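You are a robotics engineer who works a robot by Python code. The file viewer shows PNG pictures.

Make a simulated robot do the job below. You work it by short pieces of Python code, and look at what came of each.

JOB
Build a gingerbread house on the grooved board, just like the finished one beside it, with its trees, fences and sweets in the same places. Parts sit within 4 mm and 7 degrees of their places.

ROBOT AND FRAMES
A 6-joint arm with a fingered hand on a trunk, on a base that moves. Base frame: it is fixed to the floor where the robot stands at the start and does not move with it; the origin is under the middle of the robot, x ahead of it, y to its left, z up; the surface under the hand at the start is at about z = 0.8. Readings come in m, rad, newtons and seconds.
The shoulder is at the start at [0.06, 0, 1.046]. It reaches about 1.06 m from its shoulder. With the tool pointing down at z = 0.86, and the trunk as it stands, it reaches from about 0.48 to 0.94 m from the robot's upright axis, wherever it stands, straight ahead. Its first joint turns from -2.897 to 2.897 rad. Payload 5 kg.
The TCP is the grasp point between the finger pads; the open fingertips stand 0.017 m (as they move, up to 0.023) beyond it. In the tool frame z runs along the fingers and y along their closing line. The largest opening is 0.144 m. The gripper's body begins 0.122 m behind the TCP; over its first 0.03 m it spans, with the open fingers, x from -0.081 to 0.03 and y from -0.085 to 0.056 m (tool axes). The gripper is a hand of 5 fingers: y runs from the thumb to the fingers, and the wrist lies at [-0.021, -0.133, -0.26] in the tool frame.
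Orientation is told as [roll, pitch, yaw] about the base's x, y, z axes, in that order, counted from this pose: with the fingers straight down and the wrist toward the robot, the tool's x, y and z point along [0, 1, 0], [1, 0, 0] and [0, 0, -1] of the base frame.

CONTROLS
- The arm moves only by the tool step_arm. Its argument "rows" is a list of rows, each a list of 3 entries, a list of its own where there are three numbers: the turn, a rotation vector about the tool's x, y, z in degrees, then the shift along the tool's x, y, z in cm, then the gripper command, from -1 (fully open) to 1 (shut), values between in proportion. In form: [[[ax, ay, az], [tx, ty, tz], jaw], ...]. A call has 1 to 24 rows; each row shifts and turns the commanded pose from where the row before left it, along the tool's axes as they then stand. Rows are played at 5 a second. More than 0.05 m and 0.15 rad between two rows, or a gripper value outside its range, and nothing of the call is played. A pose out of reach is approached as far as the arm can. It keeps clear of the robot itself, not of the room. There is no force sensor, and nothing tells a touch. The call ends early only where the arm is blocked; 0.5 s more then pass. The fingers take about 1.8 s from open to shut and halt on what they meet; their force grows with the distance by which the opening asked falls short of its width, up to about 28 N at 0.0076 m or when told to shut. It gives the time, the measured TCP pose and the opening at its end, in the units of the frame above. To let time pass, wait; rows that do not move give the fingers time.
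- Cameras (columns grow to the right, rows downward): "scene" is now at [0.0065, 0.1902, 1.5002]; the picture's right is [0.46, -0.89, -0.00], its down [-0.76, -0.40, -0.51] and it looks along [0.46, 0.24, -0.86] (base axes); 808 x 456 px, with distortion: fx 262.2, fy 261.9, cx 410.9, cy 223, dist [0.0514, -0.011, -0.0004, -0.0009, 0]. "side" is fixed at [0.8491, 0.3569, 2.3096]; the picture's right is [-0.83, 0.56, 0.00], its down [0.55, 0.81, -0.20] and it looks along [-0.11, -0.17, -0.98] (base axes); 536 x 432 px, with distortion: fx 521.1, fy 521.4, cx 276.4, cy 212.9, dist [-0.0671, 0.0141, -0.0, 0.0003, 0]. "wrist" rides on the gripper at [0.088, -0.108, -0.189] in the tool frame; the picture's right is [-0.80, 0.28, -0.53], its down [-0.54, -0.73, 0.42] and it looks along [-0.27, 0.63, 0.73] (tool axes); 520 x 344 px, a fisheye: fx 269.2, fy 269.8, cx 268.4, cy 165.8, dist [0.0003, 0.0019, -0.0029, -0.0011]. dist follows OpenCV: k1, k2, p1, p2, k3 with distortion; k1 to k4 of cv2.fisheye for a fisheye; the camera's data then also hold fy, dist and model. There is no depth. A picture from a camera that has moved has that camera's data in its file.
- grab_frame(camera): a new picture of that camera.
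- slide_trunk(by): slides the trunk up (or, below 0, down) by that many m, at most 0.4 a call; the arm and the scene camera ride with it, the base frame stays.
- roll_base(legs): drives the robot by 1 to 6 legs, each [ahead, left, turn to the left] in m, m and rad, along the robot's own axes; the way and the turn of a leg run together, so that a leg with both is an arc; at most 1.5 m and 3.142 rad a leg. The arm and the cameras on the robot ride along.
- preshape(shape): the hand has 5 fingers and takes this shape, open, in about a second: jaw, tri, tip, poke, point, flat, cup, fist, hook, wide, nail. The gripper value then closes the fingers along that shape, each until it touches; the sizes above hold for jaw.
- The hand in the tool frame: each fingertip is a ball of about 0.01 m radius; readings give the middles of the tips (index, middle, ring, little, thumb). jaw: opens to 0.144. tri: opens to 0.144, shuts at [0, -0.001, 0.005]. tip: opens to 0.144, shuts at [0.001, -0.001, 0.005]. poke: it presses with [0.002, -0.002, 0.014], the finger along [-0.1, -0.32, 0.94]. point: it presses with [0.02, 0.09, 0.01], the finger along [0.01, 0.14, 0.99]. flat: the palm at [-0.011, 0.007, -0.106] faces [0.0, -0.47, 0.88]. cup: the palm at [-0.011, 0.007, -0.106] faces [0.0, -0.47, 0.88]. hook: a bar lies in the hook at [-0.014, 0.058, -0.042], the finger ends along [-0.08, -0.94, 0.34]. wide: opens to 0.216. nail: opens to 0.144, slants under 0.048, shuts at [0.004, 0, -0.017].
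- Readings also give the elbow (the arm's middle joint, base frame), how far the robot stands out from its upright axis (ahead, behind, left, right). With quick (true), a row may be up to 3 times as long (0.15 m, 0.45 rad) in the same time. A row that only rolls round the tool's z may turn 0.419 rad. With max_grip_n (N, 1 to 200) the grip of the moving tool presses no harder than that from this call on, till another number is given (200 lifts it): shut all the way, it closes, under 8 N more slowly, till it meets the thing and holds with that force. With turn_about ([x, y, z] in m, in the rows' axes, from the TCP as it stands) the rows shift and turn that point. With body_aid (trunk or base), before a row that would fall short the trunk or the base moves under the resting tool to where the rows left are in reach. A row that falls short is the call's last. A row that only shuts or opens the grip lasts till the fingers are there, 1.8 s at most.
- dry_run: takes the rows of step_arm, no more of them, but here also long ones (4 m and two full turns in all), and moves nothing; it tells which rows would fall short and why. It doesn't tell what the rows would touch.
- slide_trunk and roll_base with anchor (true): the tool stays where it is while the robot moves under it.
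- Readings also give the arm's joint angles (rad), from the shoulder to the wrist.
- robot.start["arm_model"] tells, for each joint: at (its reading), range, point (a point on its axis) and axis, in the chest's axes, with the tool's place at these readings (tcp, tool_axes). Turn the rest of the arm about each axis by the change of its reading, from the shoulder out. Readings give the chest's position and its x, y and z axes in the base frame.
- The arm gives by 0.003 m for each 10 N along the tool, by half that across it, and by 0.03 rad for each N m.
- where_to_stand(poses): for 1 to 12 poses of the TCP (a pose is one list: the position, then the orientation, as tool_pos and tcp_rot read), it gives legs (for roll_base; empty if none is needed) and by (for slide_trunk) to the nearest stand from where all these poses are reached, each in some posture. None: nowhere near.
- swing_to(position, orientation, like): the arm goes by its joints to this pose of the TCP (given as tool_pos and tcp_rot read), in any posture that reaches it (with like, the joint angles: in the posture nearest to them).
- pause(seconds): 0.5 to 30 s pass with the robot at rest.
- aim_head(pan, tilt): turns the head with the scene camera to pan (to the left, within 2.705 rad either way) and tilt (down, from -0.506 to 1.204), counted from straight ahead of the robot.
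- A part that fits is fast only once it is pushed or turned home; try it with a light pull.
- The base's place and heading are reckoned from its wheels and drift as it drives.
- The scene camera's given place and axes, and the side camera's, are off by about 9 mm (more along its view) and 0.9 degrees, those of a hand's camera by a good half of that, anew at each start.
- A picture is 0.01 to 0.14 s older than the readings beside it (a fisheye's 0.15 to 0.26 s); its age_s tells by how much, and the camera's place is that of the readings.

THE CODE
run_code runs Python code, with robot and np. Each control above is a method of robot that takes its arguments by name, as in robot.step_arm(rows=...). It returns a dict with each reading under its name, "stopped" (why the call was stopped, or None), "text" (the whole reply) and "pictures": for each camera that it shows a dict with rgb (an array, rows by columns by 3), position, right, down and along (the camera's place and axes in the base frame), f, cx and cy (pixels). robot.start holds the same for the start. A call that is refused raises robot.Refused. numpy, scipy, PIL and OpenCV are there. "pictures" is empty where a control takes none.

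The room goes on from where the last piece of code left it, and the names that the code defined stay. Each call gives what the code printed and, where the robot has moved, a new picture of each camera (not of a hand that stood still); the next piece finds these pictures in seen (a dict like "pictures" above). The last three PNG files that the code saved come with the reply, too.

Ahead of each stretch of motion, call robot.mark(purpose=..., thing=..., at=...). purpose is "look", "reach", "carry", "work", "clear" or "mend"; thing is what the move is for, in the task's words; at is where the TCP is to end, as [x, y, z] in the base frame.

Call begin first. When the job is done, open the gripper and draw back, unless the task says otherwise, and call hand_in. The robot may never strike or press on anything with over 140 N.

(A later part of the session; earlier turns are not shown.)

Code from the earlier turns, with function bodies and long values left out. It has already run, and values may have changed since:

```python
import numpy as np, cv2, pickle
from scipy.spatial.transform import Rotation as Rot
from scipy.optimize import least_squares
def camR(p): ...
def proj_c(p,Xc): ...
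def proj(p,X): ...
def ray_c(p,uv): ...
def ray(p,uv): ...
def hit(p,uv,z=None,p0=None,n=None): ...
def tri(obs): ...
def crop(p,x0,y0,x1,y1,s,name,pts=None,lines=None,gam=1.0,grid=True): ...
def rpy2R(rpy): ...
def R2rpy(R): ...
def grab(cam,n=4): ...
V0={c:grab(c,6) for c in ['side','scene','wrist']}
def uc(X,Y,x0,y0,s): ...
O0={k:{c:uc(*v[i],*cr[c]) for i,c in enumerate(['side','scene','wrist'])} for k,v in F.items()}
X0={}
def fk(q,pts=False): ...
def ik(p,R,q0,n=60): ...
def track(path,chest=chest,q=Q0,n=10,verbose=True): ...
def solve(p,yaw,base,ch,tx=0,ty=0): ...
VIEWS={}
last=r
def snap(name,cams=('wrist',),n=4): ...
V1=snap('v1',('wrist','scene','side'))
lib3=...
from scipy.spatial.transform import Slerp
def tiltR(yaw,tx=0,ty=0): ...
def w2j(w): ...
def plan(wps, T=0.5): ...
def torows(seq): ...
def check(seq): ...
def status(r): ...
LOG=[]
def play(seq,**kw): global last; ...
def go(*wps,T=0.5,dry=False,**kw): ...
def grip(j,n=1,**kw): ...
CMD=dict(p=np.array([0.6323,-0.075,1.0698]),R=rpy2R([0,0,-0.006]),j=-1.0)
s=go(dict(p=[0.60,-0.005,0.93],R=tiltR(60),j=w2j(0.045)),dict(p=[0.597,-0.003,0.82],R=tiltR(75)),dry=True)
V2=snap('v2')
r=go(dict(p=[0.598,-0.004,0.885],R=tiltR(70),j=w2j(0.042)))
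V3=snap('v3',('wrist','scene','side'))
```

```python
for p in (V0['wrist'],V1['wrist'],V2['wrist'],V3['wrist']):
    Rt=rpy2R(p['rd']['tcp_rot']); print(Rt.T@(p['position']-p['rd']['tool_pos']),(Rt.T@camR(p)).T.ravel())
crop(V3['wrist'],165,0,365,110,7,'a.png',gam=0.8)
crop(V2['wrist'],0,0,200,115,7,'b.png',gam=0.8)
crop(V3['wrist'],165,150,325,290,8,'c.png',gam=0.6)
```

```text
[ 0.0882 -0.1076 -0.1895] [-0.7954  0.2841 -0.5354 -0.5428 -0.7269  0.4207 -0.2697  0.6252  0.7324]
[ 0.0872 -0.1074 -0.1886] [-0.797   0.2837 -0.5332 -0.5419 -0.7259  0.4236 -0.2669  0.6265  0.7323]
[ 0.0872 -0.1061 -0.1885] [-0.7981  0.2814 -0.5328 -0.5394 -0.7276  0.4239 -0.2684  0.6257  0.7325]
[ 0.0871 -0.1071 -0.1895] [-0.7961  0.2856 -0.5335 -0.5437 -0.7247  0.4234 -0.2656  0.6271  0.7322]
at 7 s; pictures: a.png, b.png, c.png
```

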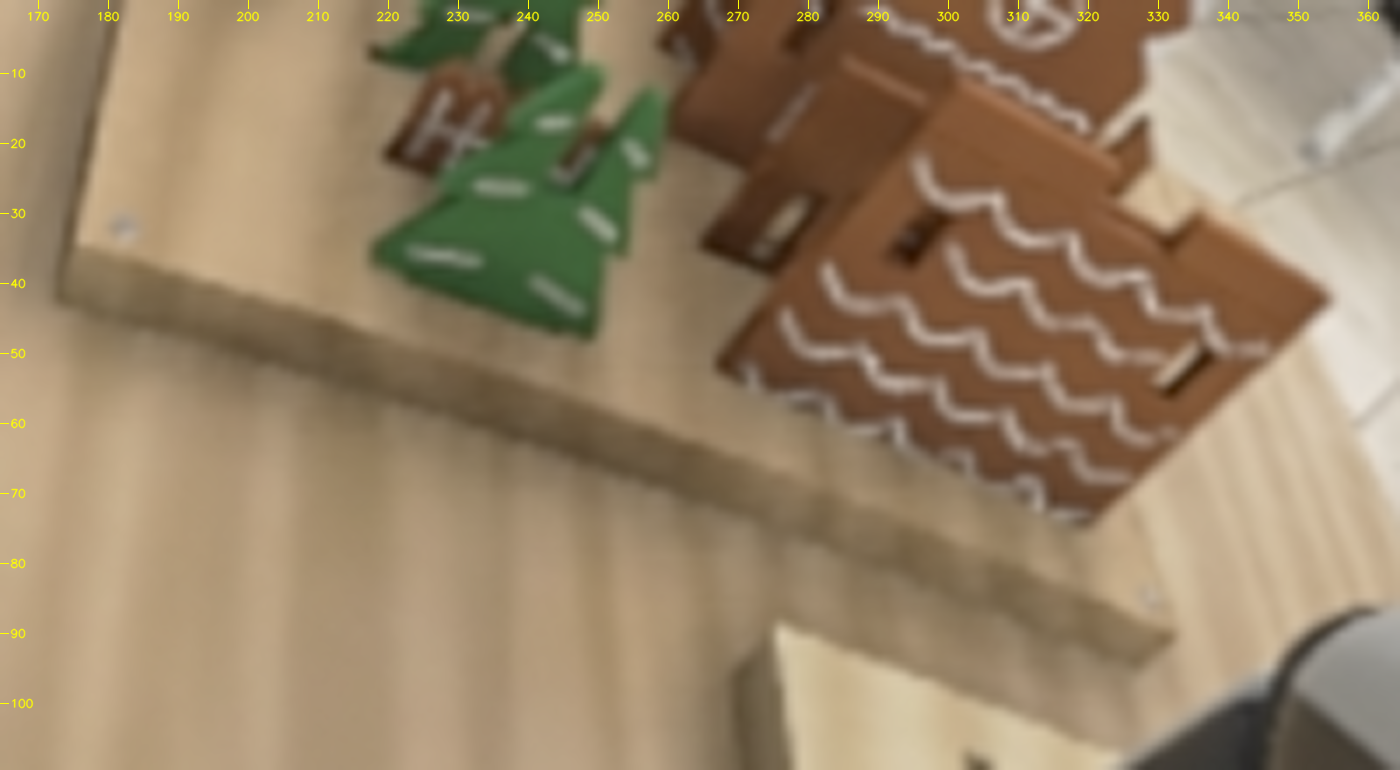

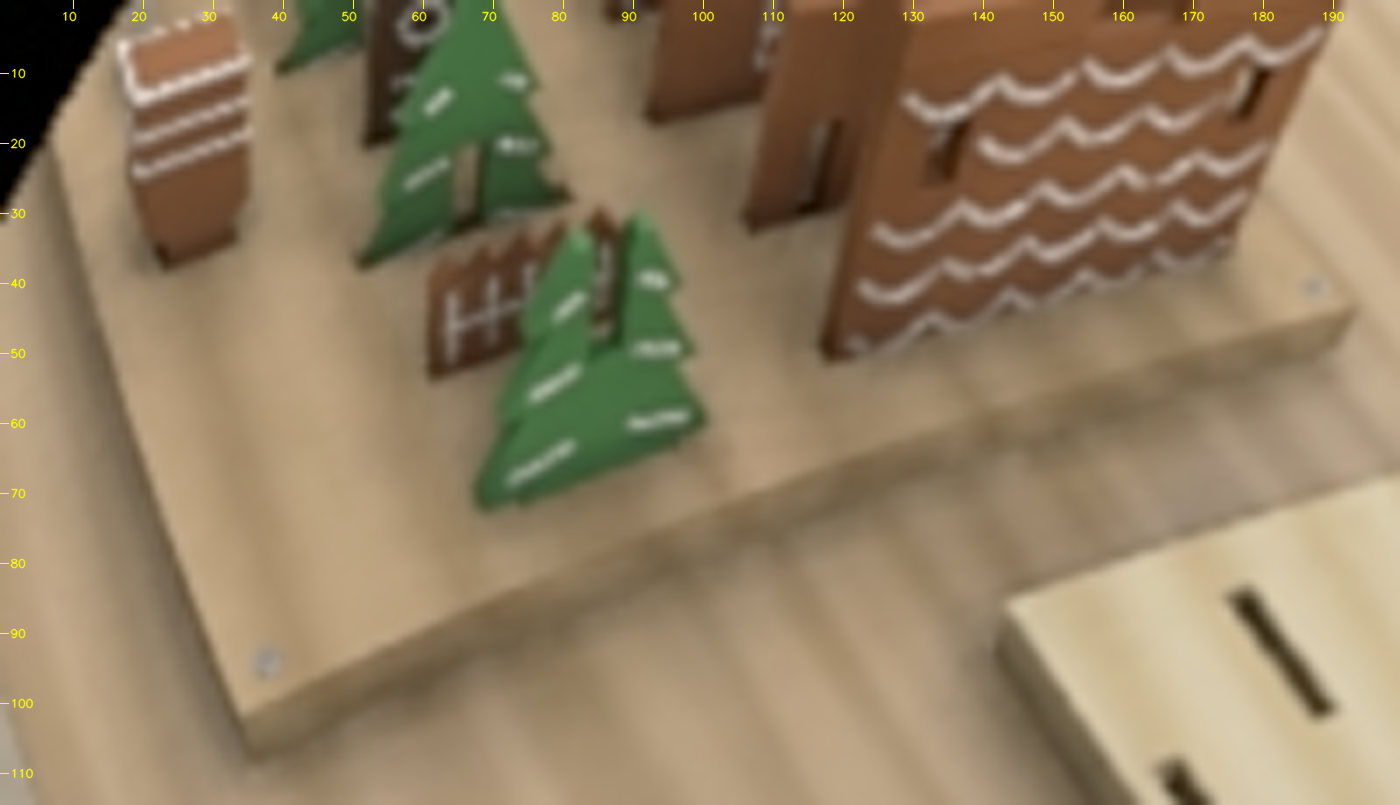

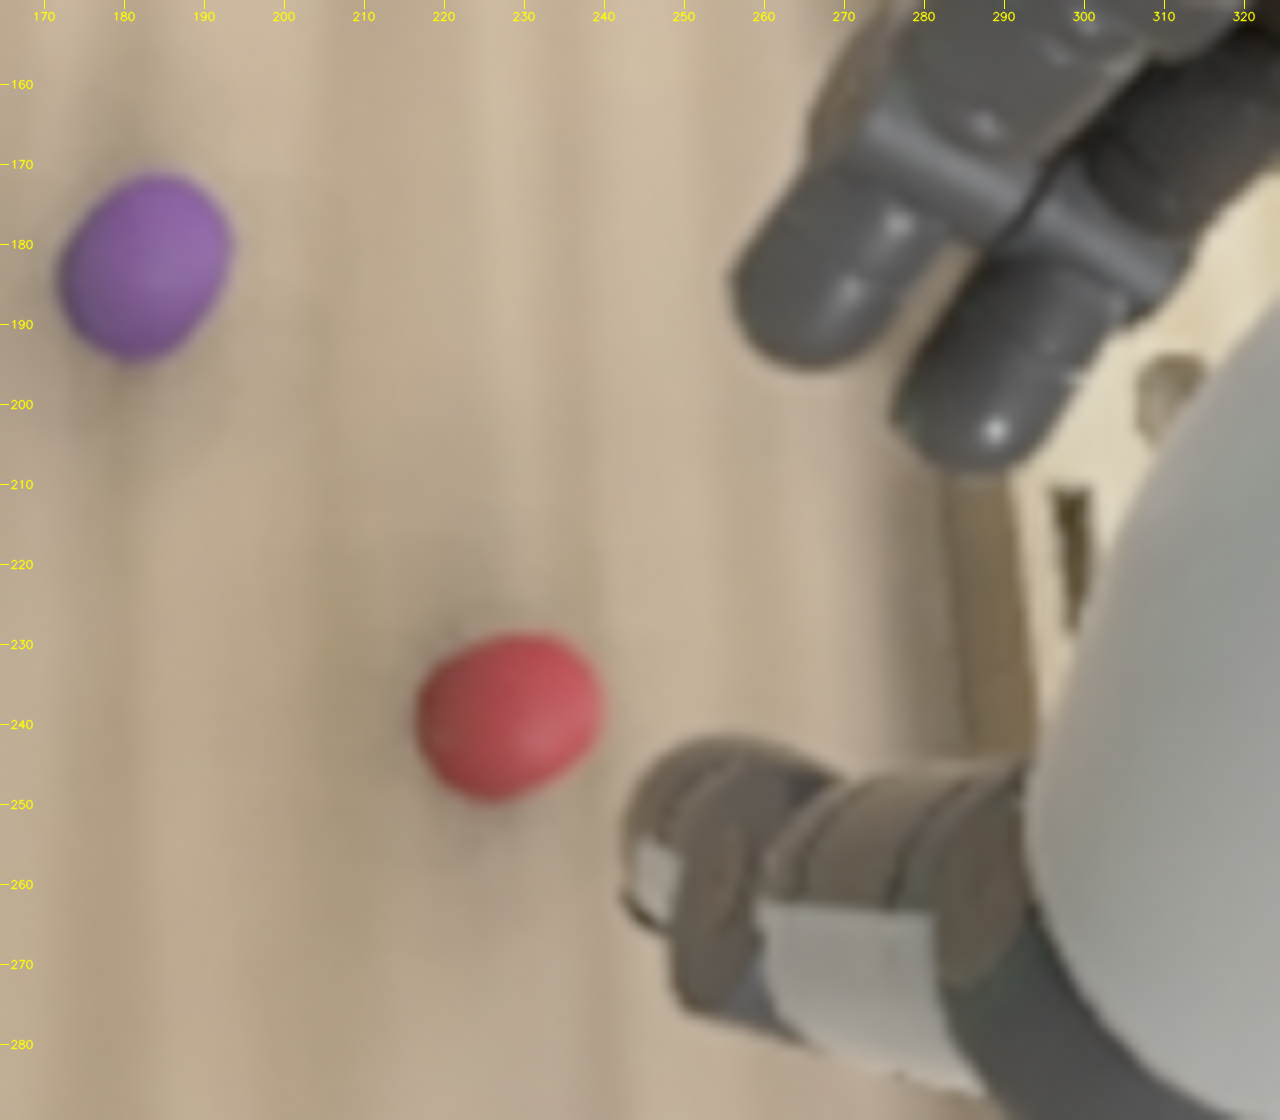

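```python
lib4=r'''
from scipy.ndimage import map_coordinates, gaussian_filter
def corr(p,d):
    # d: 3 shift (cam frame, m), 3 rotvec (cam frame)
    R=camR(p);q={k:v for k,v in p.items()}
    q['position']=p['position']+R@d[:3];R2=R@Rot.from_rotvec(d[3:6]).as_matrix()
    q['right'],q['down'],q['along']=R2.T;return q
def shiftw(p,d,c=(0.7,0.1,0.85)):
    Rw=Rot.from_rotvec(d[3:6]).as_matrix();c=np.array(c);q=dict(p)
    q['position']=Rw@(p['position']-c)+c+d[:3];q['right'],q['down'],q['along']=(Rw@camR(p)).T;return q
def chan(p,w):
    key='ch'+str(w)
    if key not in p['cache']: p['cache'][key]=(p['rgb']@np.array(w,np.float32)).astype(np.float32)
    return p['cache'][key]
def measure(cam,segs,w=(0.3,0.5,0.2),rng=2.5,step=1.5,ming=6,mask=None,trim=1.2):
    # segs: (A,B,O,pol): O = 3D point on the outer side ; pol +1: outside brighter, -1: darker, 0: either
    im=chan(cam,w);H,W=im.shape;out=[];ss=np.arange(-rng-1,rng+1.01,0.25)
    for i,(A,B,O,pol) in enumerate(segs):
        if pol is None: continue
        ab=proj(cam,[A,B]);L=np.linalg.norm(ab[1]-ab[0])
        if not np.isfinite(L) or L>600 or L<0.3: continue
        if ((np.array([A,B])-cam['position'])@cam['along']).min()<0.02: continue
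        tr=min(trim,L*0.5);n=max(1,int((L-2*tr)/step)+1);tt=np.linspace(tr/L,1-tr/L,n) if n>1 else np.array([0.5])
        X=A+tt[:,None]*(B-A);uv=proj(cam,X);tg=proj(cam,X+1e-3*(B-A))-uv;tg/=np.linalg.norm(tg,axis=1)[:,None]
        nr=np.stack([-tg[:,1],tg[:,0]],1);od=proj(cam,X+(O-(A+B)/2)*1e-2)-uv;nr*=np.sign((nr*od).sum(1))[:,None]
        for k in range(n):
            u=uv[k]
            if u[0]<4 or u[1]<4 or u[0]>W-5 or u[1]>H-5: continue
            if mask is not None and not mask(cam,u,X[k]): continue
            pr=0
            for o in (-0.6,0,0.6):
                c=u+o*tg[k]+ss[:,None]*nr[k];pr=pr+map_coordinates(im,[c[:,1],c[:,0]],order=1)/3
            g=(pr[4:]-pr[:-4]);g=np.convolve(g,[.25,.5,.25],'same');s2=ss[2:-2]
            g=g*pol if pol else np.abs(g)
            j=np.argmax(g*np.exp(-0.5*(s2/(1.3*rng))**2)) 
            while 0<j<len(g)-1 and max(g[j-1],g[j+1])>g[j]: j+=1 if g[j+1]>g[j-1] else -1
            if j<2 or j>len(g)-3 or g[j]<ming: continue
            a,b=max(0,j-4),min(len(g),j+5);ww=np.clip(g[a:b]-0.6*g[j],0,None);s=(ww*s2[a:b]).sum()/ww.sum()
            out.append((i,*(u+s*nr[k]),*nr[k],g[j]))
    M=np.array(out).reshape(-1,6)
    return dict(i=M[:,0].astype(int),uv=M[:,1:3],n=M[:,3:5],g=M[:,5],rc=ray_c(cam,M[:,1:3]),rn=ray_c(cam,M[:,1:3]+M[:,3:5])-ray_c(cam,M[:,1:3]))
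def eres(cam,segs,m):
    # signed distance (px) of measured points outward from model edges
    if len(m['i'])==0: return np.zeros(0)
    R=camR(cam);A=(np.array([s[0] for s in segs])-cam['position'])@R;B=(np.array([s[1] for s in segs])-cam['position'])@R
    N=np.cross(A,B)[m['i']]
    return (N*m['rc']).sum(1)/(N*m['rn']).sum(1)
def seglines(cam,segs,col=(0,255,255)):
    return [(proj(cam,s[0]+np.linspace(0,1,6)[:,None]*(s[1]-s[0])),col) for s in segs if s[3] is not None]
def polysegs(P,pol):
    P=np.array(P,float);c=P.mean(0);nrm=sum(np.cross(P[i]-c,P[(i+1)%len(P)]-c) for i in range(len(P)));nrm/=np.linalg.norm(nrm);out=[]
    for i in range(len(P)):
        A,B=P[i],P[(i+1)%len(P)];o=np.cross(B-A,nrm);o/=np.linalg.norm(o);out.append((A,B,(A+B)/2+0.005*o,pol))
    return out
def bframe(P):
    a=P['byaw'];return np.array([P['bx'],P['by'],P['bz']]),np.array([[np.sin(a),-np.cos(a),0],[np.cos(a),np.sin(a),0],[0,0,1]]).T
def B2W(x,P=None):
    o,R=bframe(P or PAR);return o+np.array(x,float)@R.T
def W2B(x,P=None):
    o,R=bframe(P or PAR);return (np.array(x,float)-o)@R
def board_segs(P):
    o,R=bframe(P);A=[];names=[]
    def rect(cx,cy,hl,hw,pol,nm):
        c=[(cx-hl,cy-hw),(cx+hl,cy-hw),(cx+hl,cy+hw),(cx-hl,cy+hw)];n=[(0,-1),(1,0),(0,1),(-1,0)]
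        for i in range(4):
            a,b=c[i],c[(i+1)%4];A.append((a[0],a[1],0,b[0],b[1],0,(a[0]+b[0])/2+.005*n[i][0],(a[1]+b[1])/2+.005*n[i][1],0,pol));names.append(nm)
    rect(0,(P['yN']+P['yF'])/2,P['W'],(P['yF']-P['yN'])/2,-1,'out')
    rect(0,0,P['gl'],P['gw'],1,'front');rect(0,P['yB'],P['gl'],P['gw'],1,'back');rect(0,P['yD'],P['dl'],P['gw'],1,'door')
    for s,n in ((-1,'L'),(1,'R')):
        rect(s*P['xT'],P['yT'],P['tl'],P['gw'],1,'tree'+n);rect(s*P['xE'],P['yE'],P['el'],P['gw'],1,'fence'+n)
        for y,m in ((P['yH1'],'N'),(P['yH2'],'F')):
            for k in range(16):
                a=k*np.pi/8;cx,cy=s*P['xH']+P['rH']*np.cos(a),y+P['rH']*np.sin(a);tx,ty=-np.sin(a)*.001,np.cos(a)*.001
                A.append((cx-tx,cy-ty,0,cx+tx,cy+ty,0,cx+.005*np.cos(a),cy+.005*np.sin(a),0,1));names.append('hole'+m+n)
    A=np.array(A);X=A[:,:9].reshape(-1,3,3)@R.T+o
    board_segs.names=names
    return [(X[i,0],X[i,1],X[i,2],int(A[i,9])) for i in range(len(A))]
def woodmask(cam,u,X):
    x,y=int(round(u[0])),int(round(u[1]));w=cam['rgb'][max(0,y-3):y+4,max(0,x-3):x+4].reshape(-1,3)+1
    rg=w[:,0]/w[:,1];gb=w[:,1]/w[:,2]
    return rg.max()<1.38 and rg.min()>0.98 and gb.min()>1.08 and w[:,1].max()>120
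def fitp(P,names,fun,prior=None,loss='soft_l1',fs=0.4,verbose=False,nfev=30):
    sizes=[np.size(P[n]) for n in names];x0=np.concatenate([np.ravel(P[n]) for n in names]).astype(float)
    def un(x):
        Q=dict(P);i=0
        for n,s in zip(names,sizes): Q[n]=x[i] if np.ndim(P[n])==0 else x[i:i+s].copy();i+=s
        return Q
    def rob(r): return np.sign(r)*fs*np.sqrt(np.log1p((r/fs)**2))
    def f(x):
        Q=un(x0+x*1e-3);r=rob(fun(Q))
        return np.r_[r,prior(Q)] if prior else r
    r=least_squares(f,np.zeros(len(x0)),max_nfev=nfev,jac=lambda x:np.array([(f(x+0.01*e)-f0)/0.01 for f0 in [f(x)] for e in np.eye(len(x))]).T)
    Q=un(x0+r.x*1e-3);C=np.linalg.pinv(r.jac.T@r.jac)*0.3**2;sd=np.sqrt(np.diag(C));i=0;fitp.sd={};fitp.C=C
    for n,s in zip(names,sizes):
        fitp.sd[n]=sd[i:i+s];i+=s
        if verbose: print(' ',n,(1000*np.ravel(Q[n])).round(2),'+-',fitp.sd[n].round(2))
    return Q
'''
open('lib4.py','w').write(lib4); exec(lib4)
for v in VIEWS.values(): v['cache']={}
PAR=dict(bx=.7697,by=.0965,bz=.826,byaw=np.radians(6.7),W=.149,yN=-.105,yF=.123,gl=.0705,gw=.0036,yB=.0886,yD=-.011,dl=.0155,xT=.111,yT=-.0495,tl=.021,xE=.0693,yE=-.093,el=.0255,xH=.03,yH1=-.0653,yH2=-.036,rH=.0115)
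# per view free pose first
FREE={}
for name in ['v0_wrist','v1_wrist','v2_wrist','v0_scene','v1_scene','v0_side']:
    v=VIEWS[name];Q={'d':np.zeros(6)};segs=board_segs(PAR)
    if name.startswith('v0'):
        c=name[3:];ks=[k for k in O0 if k[0] not in 'gs']
        XX=np.array([X0[k] for k in ks]);XX[:,2]=.826
        Q=fitp(Q,['d'],lambda Q:(proj(corr(v,Q['d']),XX)-np.array([O0[k][c] for k in ks])).ravel(),prior=lambda Q:Q['d']/0.03,fs=3)
    else: Q['d']=FREE['v0_'+name[3:]].copy()
    for rng in (4,2.5,1.5):
        m=measure(corr(v,Q['d']),segs,rng=rng,mask=woodmask)
        Q=fitp(Q,['d'],lambda Q:eres(corr(v,Q['d']),segs,m),prior=lambda Q:Q['d']/0.03,fs=0.3*rng)
    r_=eres(corr(v,Q['d']),segs,m);FREE[name]=Q['d'];print(name,len(r_),np.median(r_).round(2),np.median(abs(r_)).round(2),(Q['d']*1000).round(1))
c=corr(VIEWS['v2_wrist'],FREE['v2_wrist']);crop(c,135,50,335,250,5,'a.png',lines=seglines(c,segs))
c=corr(VIEWS['v1_wrist'],FREE['v1_wrist']);crop(c,35,50,235,250,5,'b.png',lines=seglines(c,segs))
```

```text
v0_wrist 624 0.0 0.15 [  3.2  -6.5   6.2  -5.3 -10.9 -13.8]
v1_wrist 762 -0.02 0.13 [  1.8  -4.3   3.6  -8.9 -11.6 -15. ]
v2_wrist 744 0.02 0.17 [  3.5  -2.8   4.   -5.6 -10.4 -15.7]
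v0_scene 155 0.0 0.09 [ 7.1 -2.4 -8.2 -9.2 -0.4 -6.6]
v1_scene 196 -0.0 0.11 [  6.5   5.8  -9.4  -5.4  -0.5 -11.6]
v0_side 526 0.02 0.11 [ 4.5 14.8  5.2  7.8 -3.5 -3. ]
at 7 s; pictures: a.png, b.png
```

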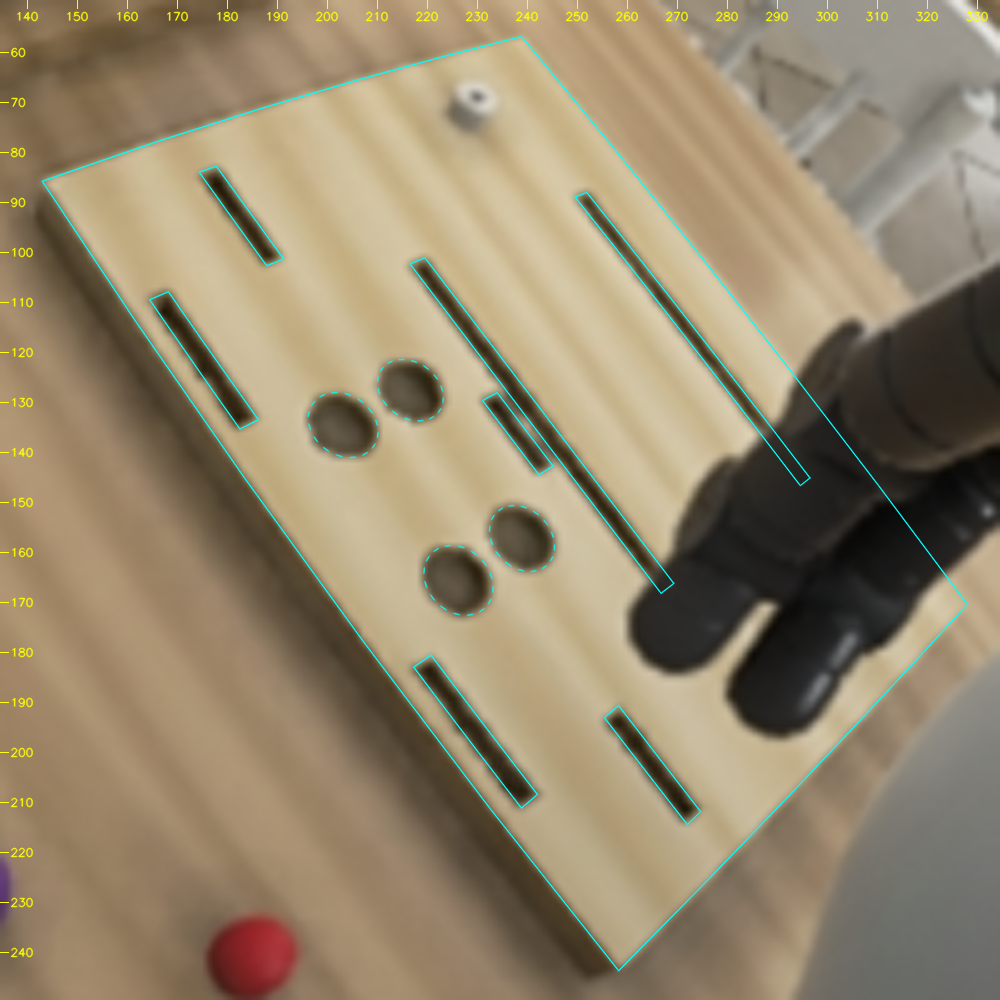

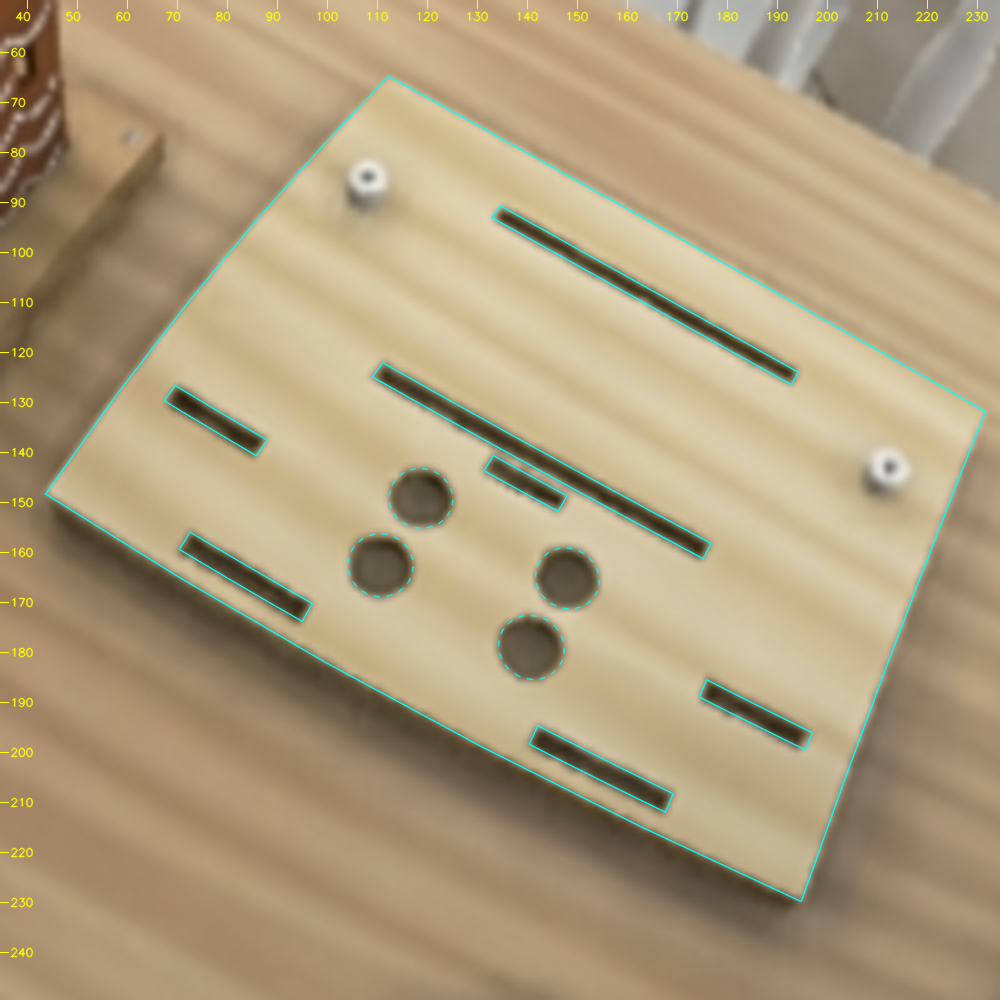

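```python
def blob(v,uv,kind,rad=16):
    x0,y0=int(uv[0])-rad,int(uv[1])-rad;w=v['rgb'][y0:y0+2*rad+1,x0:x0+2*rad+1]+5
    R_,G_,B_=w[...,0],w[...,1],w[...,2]
    s={'red':(R_-G_*1.3),'purple':(B_-G_*0.85),'green':(G_-R_*0.9),'yellow':(G_*0.8-B_),'orange':(R_*0.6-B_)}[kind]
    bg=np.median(np.r_[s[0],s[-1],s[:,0],s[:,-1]]);hi=np.percentile(s[rad-2:rad+3,rad-2:rad+3],50)
    su=cv2.resize(s,None,fx=4,fy=4,interpolation=cv2.INTER_CUBIC);n,l,st,ce=cv2.connectedComponentsWithStats((su>bg+0.42*(hi-bg)).astype(np.uint8))
    k=l[4*rad+2,4*rad+2];assert k>0
    return (ce[k]+.5)/4-.5+[x0,y0],np.sqrt(st[k,4]/16/np.pi)
PT={} # name -> list of (view,uv,sigma)
def addpt(n,v,uv,s=0.5): PT.setdefault(n,[]).append((v,np.array(uv,float),s))
for n,kind,L in [('gR','red',{'v0_wrist':(132,161),'v1_wrist':(139.5,258),'v2_wrist':(185,241),'v3_wrist':(228,239),'v0_scene':(553,216),'v1_scene':(578.5,267.5),'v0_side':(278.5,167)}),
 ('gP','purple',{'v0_wrist':(91,169),'v1_wrist':(96,272),'v2_wrist':(129,227),'v3_wrist':(182.5,183),'v0_scene':(531.5,224),'v1_scene':(555,277),'v0_side':(304,170)}),
 ('gY','yellow',{'v0_side':(127.6,185.2),'v0_scene':(640.5,153.3),'v1_scene':(670.5,190.5),'v0_wrist':(284,98)}),('gG','green',{'v0_side':(117,165.4),'v1_scene':(697.3,200),'v1_wrist':(321,168)})]:
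    for v,uv in L.items():
        c,r_=blob(VIEWS[v],uv,kind,16 if 'wrist' in v and n in('gR','gP') else 8);addpt(n,v,c,0.35);print(n,v,c.round(2),round(r_,1))
for n,v,q in [('scrNR','v3_wrist',(124,227,165,0,7)),('scrFR','v3_wrist',(1150,600,165,0,7)),('rkNR','v3_wrist',(76,243,165,0,7)),('rkFR','v3_wrist',(1174,634,165,0,7)),
('scrNR','v2_wrist',(268,662,0,0,7)),('scrFR','v2_wrist',(1314,287,0,0,7)),('rkNR','v2_wrist',(245,718,0,0,7)),('rkFR','v2_wrist',(1354,310,0,0,7)),
('scrFR','v1_wrist',(244,230,0,20,4)),('rkFR','v1_wrist',(270,229,0,20,4)),('scrFR','v0_wrist',(178,94,50,10,6)),('rkFR','v0_wrist',(207,90,50,10,6)),
('scrNR','v0_side',(507,71,280,210,6)),('scrFR','v0_side',(58,497,280,210,6)),('scrNR','v0_scene',(835,887,352,95,8)),('scrFR','v0_scene',(992,383,352,95,8)),('scrNR','v1_scene',(873,1000,360,130,8)),('scrFR','v1_scene',(1027,382,360,130,8)),
('sL','v2_wrist',(477,97,135,50,5)),('sL','v1_wrist',(368,177,35,50,5)),('sR','v1_wrist',(889,467,35,50,5))]: addpt(n,v,uc(*q))
for k in ('sL','sR'):
    for c in ('side','scene','wrist'): addpt(k,'v0_'+c,O0[k][c])
MP=np.array([0.0875,-0.1071,-0.189]);MR=Rot.from_matrix([rpy2R(VIEWS[n]['rd']['tcp_rot']).T@camR(VIEWS[n]) for n in ['v0_wrist','v1_wrist','v2_wrist','v3_wrist']]).mean().as_matrix()
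def toolcam(P=None):
    c=dict(VIEWS['v3_wrist']);c['position']=MP;c['right'],c['down'],c['along']=MR.T;return corr(c,(P or PAR)['dwrist'])
TIPS=[(VIEWS['v3_wrist']['rd']['fingertips'][0],(266,186)),(VIEWS['v3_wrist']['rd']['fingertips'][1],(286.2,198.7))]
def getcam(name,P=None):
    P=P or PAR;v=VIEWS[name];c=name.split('_')[-1];q=corr(v,P['d'+c])
    if 'e_'+name in P: q=shiftw(q,P['e_'+name],c=q['position'])
    if name.startswith('v0') and c!='side': q=shiftw(q,np.r_[P['b0'][:2],0,0,0,P['b0'][2]],c=(0,0,0))
    return q
PAR.update(dwrist=FREE['v1_wrist'].copy(),dscene=FREE['v1_scene'].copy(),dside=FREE['v0_side'].copy(),b0=np.zeros(3))
for n in PT: PAR['p_'+n]=tri([(getcam(v),uv) for v,uv,s in PT[n]])[0]
EV=['v0_wrist','v1_wrist','v2_wrist','v3_wrist','v0_scene','v1_scene','v0_side']
segs=board_segs(PAR);MEAS={n:measure(corr(VIEWS[n],FREE[n]),segs,rng=1.5,mask=woodmask) for n in FREE}
for n in EV:
    if 'side' not in n: PAR['e_'+n]=np.zeros(6)
DIMS=['W','yN','yF','gl','gw','yB','yD','dl','xT','yT','tl','xE','yE','el','xH','yH1','yH2','rH']
PAR['bias']=0.
def gfun(P):
    segs=board_segs(P);cams={n:getcam(n,P) for n in set(MEAS)|{v for L in PT.values() for v,_,_ in L}};pol=np.array([s[3] for s in segs])
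    r=[0.5*(eres(cams[n],segs,m)-P['bias']*pol[m['i']]*100) for n,m in MEAS.items()]
    for n,L in PT.items():
        for v,uv,s in L: r.append((proj(cams[v],P['p_'+n])[0]-uv)*0.3/s)
    tc=toolcam(P)
    for X,uv in TIPS: r.append((proj(tc,X)[0]-uv)*0.3/1.5)
    return np.concatenate(r)
SE=np.r_[[0.0003]*3,[0.0007]*3]
def gprior(P):
    r=[P['dwrist']/np.r_[[.004]*3,[.008]*3],P['dscene']/np.r_[[.008]*3,[.012]*3],P['dside']/np.r_[[.01]*3,[.012]*3],P['b0']/[.003,.003,.005]]
    r+=[P[k]/SE for k in P if k.startswith('e_')]
    return 0.3*np.concatenate(r)
def bundle(verbose=True):
    global PAR
    names=['bx','by','bz','byaw','bias','dwrist','dscene','dside','b0']+DIMS+['p_'+n for n in PT]+[k for k in PAR if k.startswith('e_')]
    PAR=fitp(PAR,names,gfun,gprior,fs=0.5,verbose=verbose,nfev=15)
bundle(False)
segs=board_segs(PAR);MEAS={n:measure(getcam(n),segs,rng=1.5,mask=woodmask) for n in EV}
bundle()
for n,L in PT.items(): print(n,[(v,(proj(getcam(v),PAR['p_'+n])[0]-uv).round(1).tolist()) for v,uv,s in L])
print([(proj(toolcam(),X)[0]-uv) for X,uv in TIPS],{n:(len(m['i']),np.median(abs(eres(getcam(n),board_segs(PAR),m))).round(2)) for n,m in MEAS.items()})
```

```text
gR v0_wrist [132.11 160.71] 6.4
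gR v1_wrist [139.65 257.65] 6.6
gR v2_wrist [185.41 240.78] 8.5
gR v3_wrist [228.6  238.95] 11.1
gR v0_scene [553.04 216.05] 4.4
gR v1_scene [578.5  267.01] 4.9
gR v0_side [278.45 166.76] 3.9
gP v0_wrist [ 91.28 168.54] 6.6
gP v1_wrist [ 95.61 271.57] 6.7
gP v2_wrist [129.05 227.12] 8.7
gP v3_wrist [183.27 182.67] 11.1
gP v0_scene [532.   223.26] 4.5
gP v1_scene [555.13 276.06] 4.9
gP v0_side [303.7 169.7] 3.9
gY v0_side [127.48 185.25] 4.0
gY v0_scene [641.05 153.1 ] 4.4
gY v1_scene [670.94 190.35] 4.9
gY v0_wrist [284.49  97.9 ] 4.4
gG v0_side [116.33 165.27] 4.0
gG v1_scene [697.85 199.48] 5.2
gG v1_wrist [320.91 166.65] 4.7
  bx [768.02] +- [1.11]
  by [91.74] +- [1.13]
  bz [821.15] +- [1.93]
  byaw [107.14] +- [4.69]
  bias [0.07] +- [0.6]
  dwrist [-0.23  2.77  4.82 -9.56 -4.62 -6.27] +- [0.89 0.87 1.34 2.68 2.1  3.48]
  dscene [ 4.6   6.81 -8.17 -5.83  3.4  -1.84] +- [2.31 2.74 2.73 1.9  3.   4.21]
  dside [-0.52 -0.54  3.15 -0.31 -0.69  6.6 ] +- [6.43 7.52 4.06 4.93 4.13 4.72]
  b0 [ 3.07  1.25 -0.31] +- [0.77 1.07 1.07]
  W [149.47] +- [0.47]
  yN [-104.8] +- [0.34]
  yF [124.25] +- [0.44]
  gl [69.95] +- [0.45]
  gw [3.75] +- [0.14]
  yB [89.35] +- [0.29]
  yD [-11.51] +- [0.2]
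  dl [15.36] +- [0.46]
  xT [111.02] +- [0.44]
  yT [-49.79] +- [0.19]
  tl [20.06] +- [0.33]
  xE [69.46] +- [0.3]
  yE [-93.61] +- [0.29]
  el [25.11] +- [0.25]
  xH [29.8] +- [0.14]
  yH1 [-65.91] +- [0.25]
  yH2 [-36.07] +- [0.21]
  rH [11.3] +- [0.15]
  p_gR [592.72  -8.37 811.39] +- [0.68 0.56 2.12]
  p_gP [536.2   42.22 812.31] +- [0.72 0.67 2.07]
  p_gY [ 994.52 -218.19  812.95] +- [1.95 2.25 2.36]
  p_gG [ 989.96 -289.43  814.24] +- [2.1  2.44 2.55]
  p_scrNR [484.58 270.99 820.45] +- [1.69 1.47 2.1 ]
  p_scrFR [778.95 314.67 820.06] +- [2.14 1.74 2.17]
  p_rkNR [476.58 259.56 819.9 ] +- [1.68 3.27 3.49]
  p_rkFR [787.14 304.7  820.37] +- [2.93 2.89 3.23]
  p_sL [819.52 217.34 832.87] +- [1.95 1.67 2.29]
  p_sR [845.03 -19.86 833.09] +- [1.66 1.5  2.5 ]
  e_v0_wrist [ 0.06  0.    0.15  0.34 -0.52  0.12] +- [0.29 0.29 0.27 0.61 0.57 0.66]
  e_v1_wrist [-0.08 -0.05 -0.11 -0.02  0.47 -0.36] +- [0.27 0.28 0.26 0.6  0.58 0.55]
  e_v2_wrist [-0.04  0.04  0.08 -0.36 -0.11  0.9 ] +- [0.23 0.25 0.24 0.55 0.53 0.53]
  e_v3_wrist [ 0.11  0.03 -0.11 -0.09 -0.04 -0.72] +- [0.28 0.29 0.28 0.63 0.63 0.59]
  e_v0_scene [-0.02  0.01 -0.03  0.11  0.36 -0.19] +- [0.29 0.29 0.29 0.63 0.56 0.63]
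  e_v1_scene [ 0.02 -0.02  0.04 -0.12 -0.33  0.19] +- [0.29 0.29 0.29 0.63 0.56 0.63]
gR [('v0_wrist', [0.0, 0.0]), ('v1_wrist', [0.0, -0.1]), ('v2_wrist', [0.1, 0.0]), ('v3_wrist', [-0.1, -0.1]), ('v0_scene', [0.1, -0.1]), ('v1_scene', [-0.0, 0.0]), ('v0_side', [0.0, -0.1])]
gP [('v0_wrist', [0.1, 0.1]), ('v1_wrist', [0.1, -0.1]), ('v2_wrist', [0.1, 0.0]), ('v3_wrist', [-0.0, -0.2]), ('v0_scene', [-0.1, 0.0]), ('v1_scene', [0.0, 0.2]), ('v0_side', [0.0, -0.1])]
gY [('v0_side', [-0.1, -0.1]), ('v0_scene', [0.1, 0.0]), ('v1_scene', [-0.1, 0.1]), ('v0_wrist', [-0.1, -0.1])]
gG [('v0_side', [0.0, 0.1]), ('v1_scene', [0.0, -0.0]), ('v1_wrist', [0.0, 0.1])]
scrNR [('v3_wrist', [0.2, -0.2]), ('v2_wrist', [-0.1, 0.1]), ('v0_side', [-0.2, 0.1]), ('v0_scene', [-0.3, 0.2]), ('v1_scene', [0.1, 0.1])]
scrFR [('v3_wrist', [0.1, 0.0]), ('v2_wrist', [0.2, 0.3]), ('v1_wrist', [0.2, -0.1]), ('v0_wrist', [-0.5, -0.3]), ('v0_side', [0.3, -0.0]), ('v0_scene', [-0.1, -0.0]), ('v1_scene', [-0.1, 0.4])]
rkNR [('v3_wrist', [0.3, 0.1]), ('v2_wrist', [-0.3, 0.1])]
rkFR [('v3_wrist', [0.4, 0.3]), ('v2_wrist', [0.1, -0.2]), ('v1_wrist', [-0.3, 0.0]), ('v0_wrist', [-0.3, 0.4])]
sL [('v2_wrist', [0.1, -0.0]), ('v1_wrist', [-0.1, -0.1]), ('v0_side', [-0.1, -0.0]), ('v0_scene', [0.1, 0.0]), ('v0_wrist', [-0.1, 0.1])]
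sR [('v1_wrist', [-0.0, -0.1]), ('v0_side', [0.0, 0.0]), ('v0_scene', [0.1, 0.1]), ('v0_wrist', [-0.0, 0.1])]
[array([-1.5987, -0.528 ]), array([-0.9273, -0.273 ])] {'v0_wrist': (621, np.float64(0.09)), 'v1_wrist': (758, np.float64(0.08)), 'v2_wrist': (740, np.float64(0.09)), 'v3_wrist': (253, np.float64(0.13)), 'v0_scene': (153, np.float64(0.11)), 'v1_scene': (196, np.float64(0.1)), 'v0_side': (522, np.float64(0.07))}
at 7 s; pictures: none, as the robot has not moved
```

```python
def gprior(P):
    r=[P['dwrist']/np.r_[[.004]*3,[.008]*3],P['dscene']/np.r_[[.008]*3,[.012]*3],P['dside']/np.r_[[.01]*3,[.012]*3],P['b0']/[.003,.003,.005]]
    r+=[P[k]/SE for k in P if k.startswith('e_')]
    r.append(np.array([(P['W']-.15)/.0003,(P['yF']-P['yN']-.23)/.0005,(P['yB']-.09)/.0003]))
    return 0.3*np.concatenate(r)
bundle(False)
print({k:(np.array(PAR[k])*1000).round(1) for k in ['bx','by','bz','byaw','dwrist','p_gR','p_gP','p_gY','p_gG']+DIMS})
def contour(v,uv,kind,rad=16):
    x0,y0=int(uv[0])-rad,int(uv[1])-rad;w=v['rgb'][y0:y0+2*rad+1,x0:x0+2*rad+1]
    s={'red':w[...,1],'purple':w[...,1]}[kind];out=[]
    for a in np.arange(0,2*np.pi,np.pi/16):
        rr=np.arange(3,rad-1,0.1);pr=map_coordinates(s,[uv[1]-y0+rr*np.sin(a),uv[0]-x0+rr*np.cos(a)],order=3)
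        g=np.gradient(pr);j=np.argmax(g);out.append(uv+rr[j]*np.array([np.cos(a),np.sin(a)]))
    return np.array(out)
CT=[(n,v,contour(VIEWS[v],uv,k)) for n,k in (('gR','red'),('gP','purple')) for v,uv,s in PT[n] if 'wrist' in v or v=='v0_scene']
hs=np.array([0,.002,.005,.010,.015,.019,.022,.0245,.026])
def sil(cam,c,rs,z0,zs,pts):
    a=np.arange(0,2*np.pi,np.pi/18);X=np.concatenate([np.stack([c[0]+r*np.cos(a),c[1]+r*np.sin(a),z0+h*zs+0*a],1) for r,h in zip(rs,hs)])
    u=proj(cam,X);m=pts.mean(0);d=np.roll(pts,-1,0)-np.roll(pts,1,0);n=np.stack([d[:,1],-d[:,0]],1);n/=np.linalg.norm(n,axis=1)[:,None]
    return (pts*n).sum(1)-(u@n.T).max(0)
Q=dict(rs=np.array([.008,.0098,.0105,.0105,.0098,.0085,.0065,.004,.0005]),z0=.801,zs=1.,gR=PAR['p_gR'][:2].copy(),gP=PAR['p_gP'][:2].copy())
cams={v:getcam(v) for _,v,_ in CT};r0=Q['rs'].copy()
Q=fitp(Q,['rs','z0','zs','gR','gP'],lambda Q:np.concatenate([sil(cams[v],Q[n],Q['rs'],Q['z0'],Q['zs'],c) for n,v,c in CT]),prior=lambda Q:np.r_[(Q['rs']-r0)/.003*.3,(Q['z0']-PAR['bz']+.02)/.0005*.3],verbose=True)
crop(V3['wrist'],165,165,245,255,12,'a.png',pts=np.concatenate([c for n,v,c in CT if v=='v3_wrist']))
crop(V0['scene'],520,205,565,235,22,'b.png')
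```

```text
{'bx': np.float64(768.8), 'by': np.float64(92.2), 'bz': np.float64(820.1), 'byaw': np.float64(107.0), 'dwrist': array([-0.3,  2.8,  4.7, -9.3, -4.8, -6. ]), 'p_gR': array([592.9,  -8.2, 810.3]), 'p_gP': array([536.2,  42.6, 811.2]), 'p_gY': array([ 996. , -218.7,  811.8]), 'p_gG': array([ 991.4, -290.2,  813.1]), 'W': np.float64(150.0), 'yN': np.float64(-105.1), 'yF': np.float64(124.7), 'gl': np.float64(70.2), 'gw': np.float64(3.7), 'yB': np.float64(89.7), 'yD': np.float64(-11.5), 'dl': np.float64(15.4), 'xT': np.float64(111.4), 'yT': np.float64(-49.9), 'tl': np.float64(20.1), 'xE': np.float64(69.7), 'yE': np.float64(-93.9), 'el': np.float64(25.2), 'xH': np.float64(29.9), 'yH1': np.float64(-66.1), 'yH2': np.float64(-36.2), 'rH': np.float64(11.3)}
  rs [ 8.   10.64 10.5  10.39  9.81  9.08  6.49  4.17  0.5 ] +- [3.   0.06 3.   0.07 0.11 0.15 2.76 1.15 3.  ]
  z0 [799.92] +- [0.27]
  zs [1034.63] +- [25.61]
  gR [592.49  -8.21] +- [0.09 0.06]
  gP [535.8   42.78] +- [0.07 0.08]
at 7 s; pictures: a.png, b.png
```

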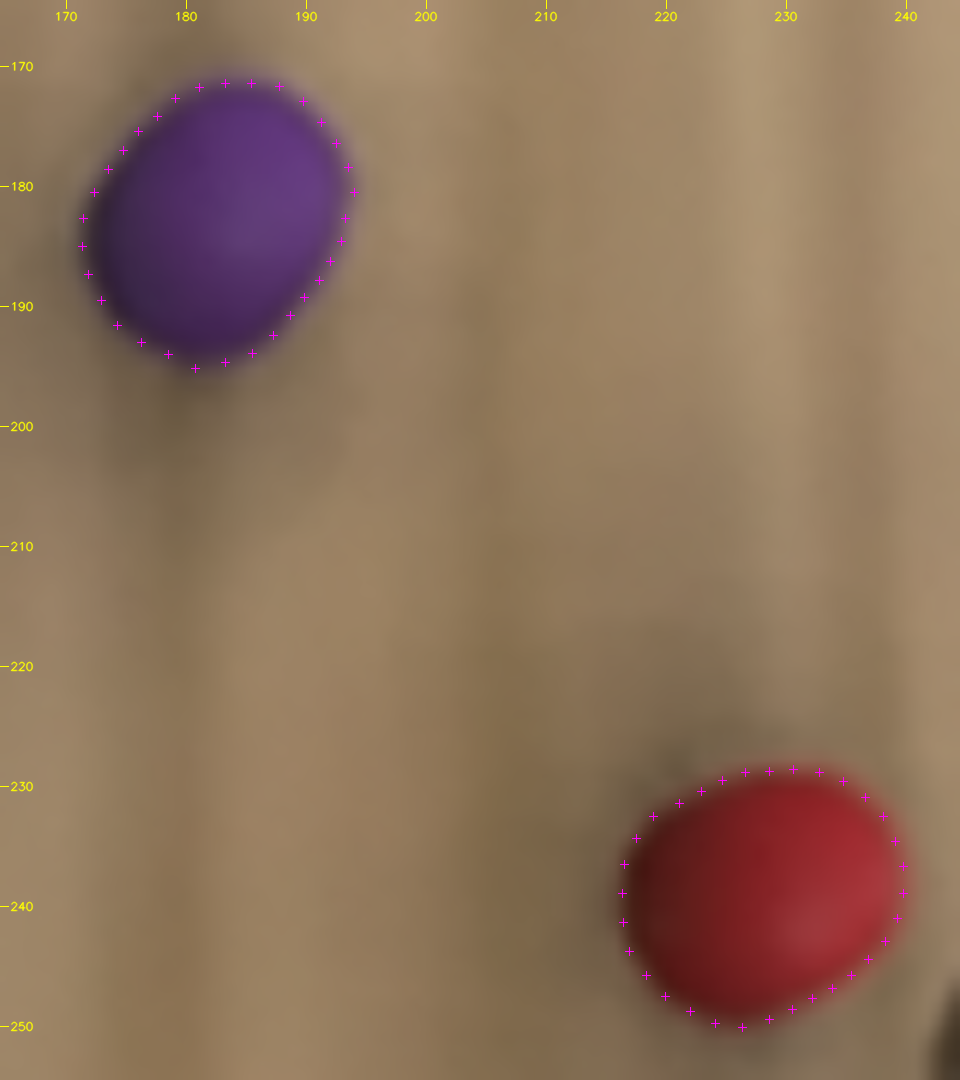

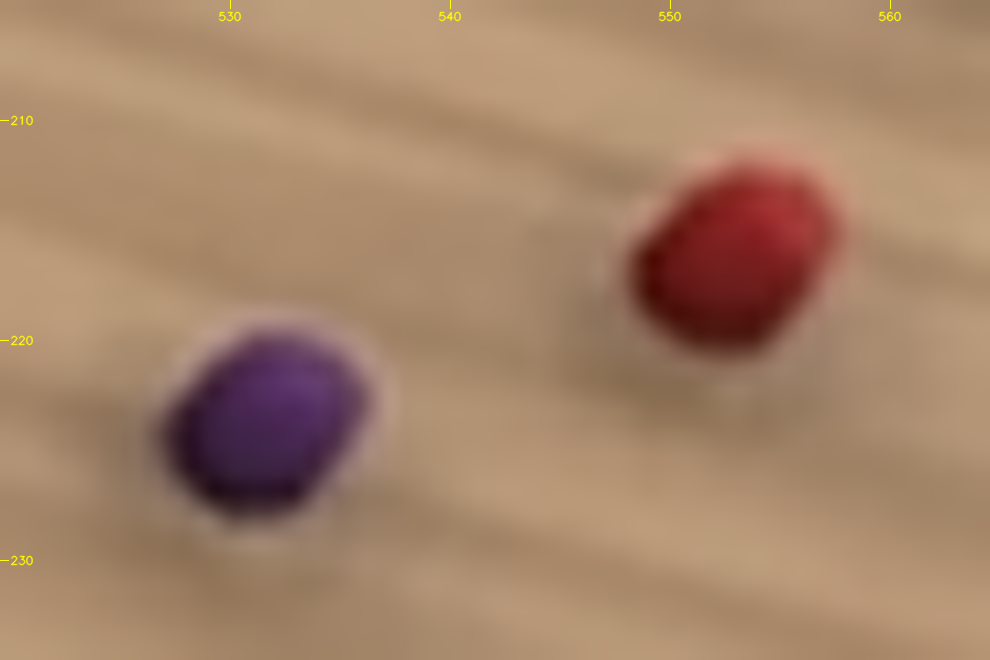

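```python
GUM=dict(rs=np.array([.0103,.0105,.0104,.0102,.0097,.0089,.0068,.004,.0005]))
MOUNT=[(rpy2R(VIEWS[n]['rd']['tcp_rot']).T@(VIEWS[n]['position']-VIEWS[n]['rd']['tool_pos']),rpy2R(VIEWS[n]['rd']['tcp_rot']).T@camR(VIEWS[n])) for n in ['v0_wrist','v1_wrist','v2_wrist','v3_wrist']]
def toolpose(v):
    R=camR(v)@MR.T;return v['position']-R@MP,R
for n in ['v2_wrist','v3_wrist']:
    p,R=toolpose(VIEWS[n]);print(p,np.degrees(R2rpy(R)))
def rebase(dp,drot_deg):
    CMD['p']=CMD['p']+np.array(dp);CMD['R']=Rot.from_rotvec(np.radians(drot_deg)).as_matrix()@CMD['R']
rebase([-0.0017,-0.0007,-0.0007],[-0.15,-0.05,-0.12])
Rg=tiltR(70);pg=np.array([0.5925,-0.0082,0.8205])-0.001*Rg[:,1]
robot.mark(purpose="reach",thing="red sweet",at=pg.tolist())
r=go(dict(p=pg+[0,0,0.03],R=Rg,j=w2j(0.032),v=0.1),dict(p=pg,v=0.05))
V=snap('v4');p,R=toolpose(V['wrist']);print(p-pg,np.degrees(R2rpy(R)),r['fingertips'])
crop(V['wrist'],200,160,330,280,8,'a.png',gam=0.7)
```

```text
[ 0.6109 -0.0305  0.9696] [-0.1535  0.093  29.7551]
[ 0.5965 -0.0045  0.8844] [-0.0882  0.0936 69.9962]
t 9.6 pos [ 0.5913 -0.0086  0.8209] rpy [ 0.23 -0.11 70.07] w 0.0306 | meas-cmd mm [-0.9  0.5  0.4] deg [0.19 0.18 0.07] stop None chest z 1.0459
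[-0.0009 -0.0005  0.0009] [ 0.2851 -0.0776 69.9277] [[0.0123, 0.0261, 0.0059], [-0.0126, 0.0263, 0.0044], [-0.0346, -0.01, -0.0783], [-0.0516, -0.0118, -0.0876], [0.0, -0.0271, 0.0039]]
at 10 s; pictures: scene, wrist, side, a.png
```

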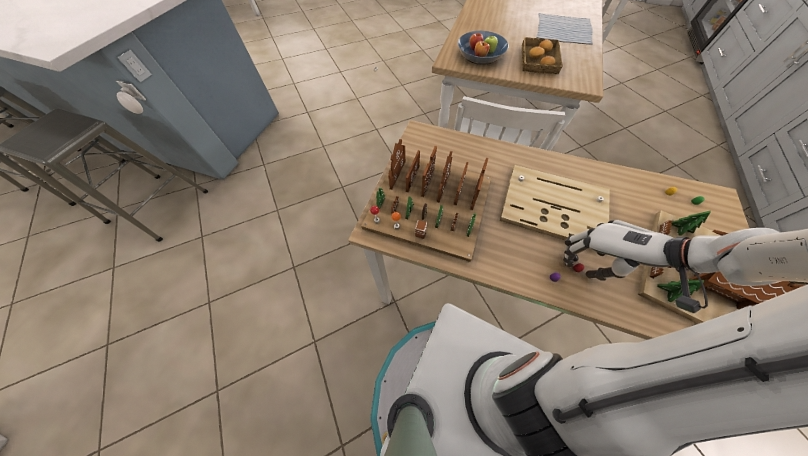

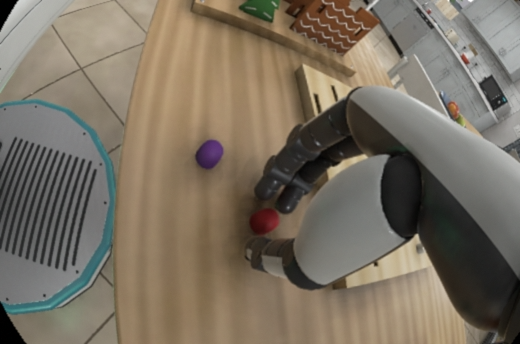

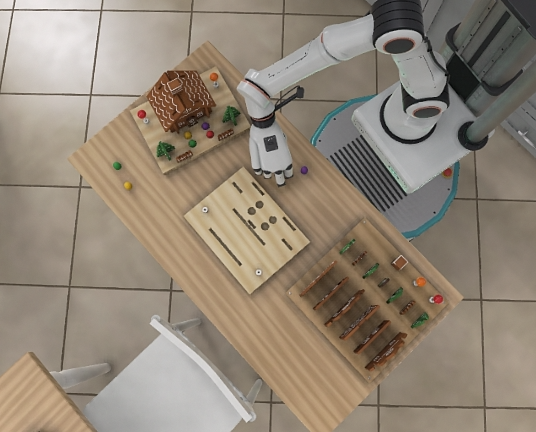

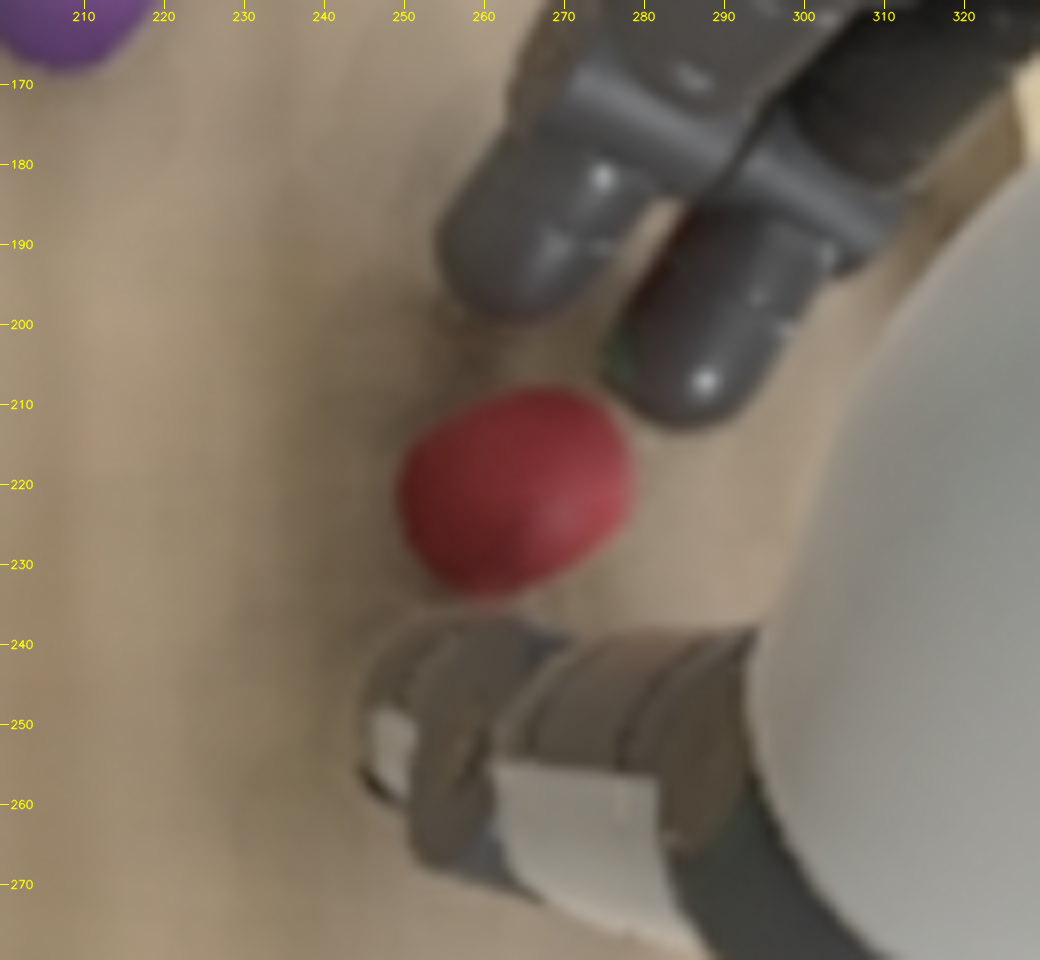

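```python
def gumfit(cam,c0,kind,z0=0.80,freez=False,axis=(0,0,1),show=None):
    # silhouette fit of an upright gumdrop; returns base centre
    v=cam;uv=proj(cam,np.r_[c0[:2],z0+0.011])[0];uv,_=blob(v,uv,kind,18)
    s={'red':lambda w:w[...,0]-1.3*w[...,1],'purple':lambda w:w[...,2]-.85*w[...,1],'green':lambda w:w[...,1]-.9*w[...,0],'yellow':lambda w:.8*w[...,1]-w[...,2]}[kind](v['rgb']);out=[]
    for a in np.arange(0,2*np.pi,np.pi/16):
        rr=np.arange(3,18,0.1);pr=map_coordinates(s,[uv[1]+rr*np.sin(a),uv[0]+rr*np.cos(a)],order=3)
        j=np.argmin(np.gradient(pr));out.append(uv+rr[j]*np.array([np.cos(a),np.sin(a)]))
    ct=np.array(out);Q=dict(c=np.array(c0[:2]),z=z0)
    Q=fitp(Q,['c']+(['z'] if freez else []),lambda Q:sil(cam,Q['c'],GUM['rs'],Q['z'],1.0,ct),fs=0.5)
    gumfit.ct=ct;gumfit.res=sil(cam,Q['c'],GUM['rs'],Q['z'],1.0,ct)
    return np.r_[Q['c'],Q['z']]
print(gumfit(getcam('v4_wrist'),[.5925,-.0082],'red'),gumfit.res.round(1),gumfit(getcam('v4_wrist'),[.5358,.0428],'purple'))
r=grip(1.0,max_grip_n=5);print(r['fingertips'])
V=snap('v5');crop(V['wrist'],200,160,330,280,8,'a.png',gam=0.7)
```

```text
[ 0.5942 -0.0076  0.8   ] [ 0.2  0.3  0.2  0.1  0.2  0.2  0.1  0.3  0.2  0.4  0.3 -0.1 -0.  -0.3 -0.   0.   0.4  0.2  0.2  0.5  0.2  0.5  0.3  0.2  0.4  0.3 -0.  -0.4  0.1 -0.1  0.
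  0. ] [0.5372 0.0439 0.8   ]
t 11.7 pos [ 0.5915 -0.0083  0.8218] rpy [ 0.11 -0.11 69.96] w 0.0114 | meas-cmd mm [-0.7  0.8  1.3] deg [ 0.15  0.07 -0.04] stop None chest z 1.0459
[[0.0118, 0.0148, 0.0065], [-0.0124, 0.0164, 0.0045], [-0.0354, -0.008, -0.0914], [-0.0521, -0.0079, -0.0983], [-0.0001, -0.0175, 0.0046]]
at 12 s; pictures: scene, wrist, side, a.png
```

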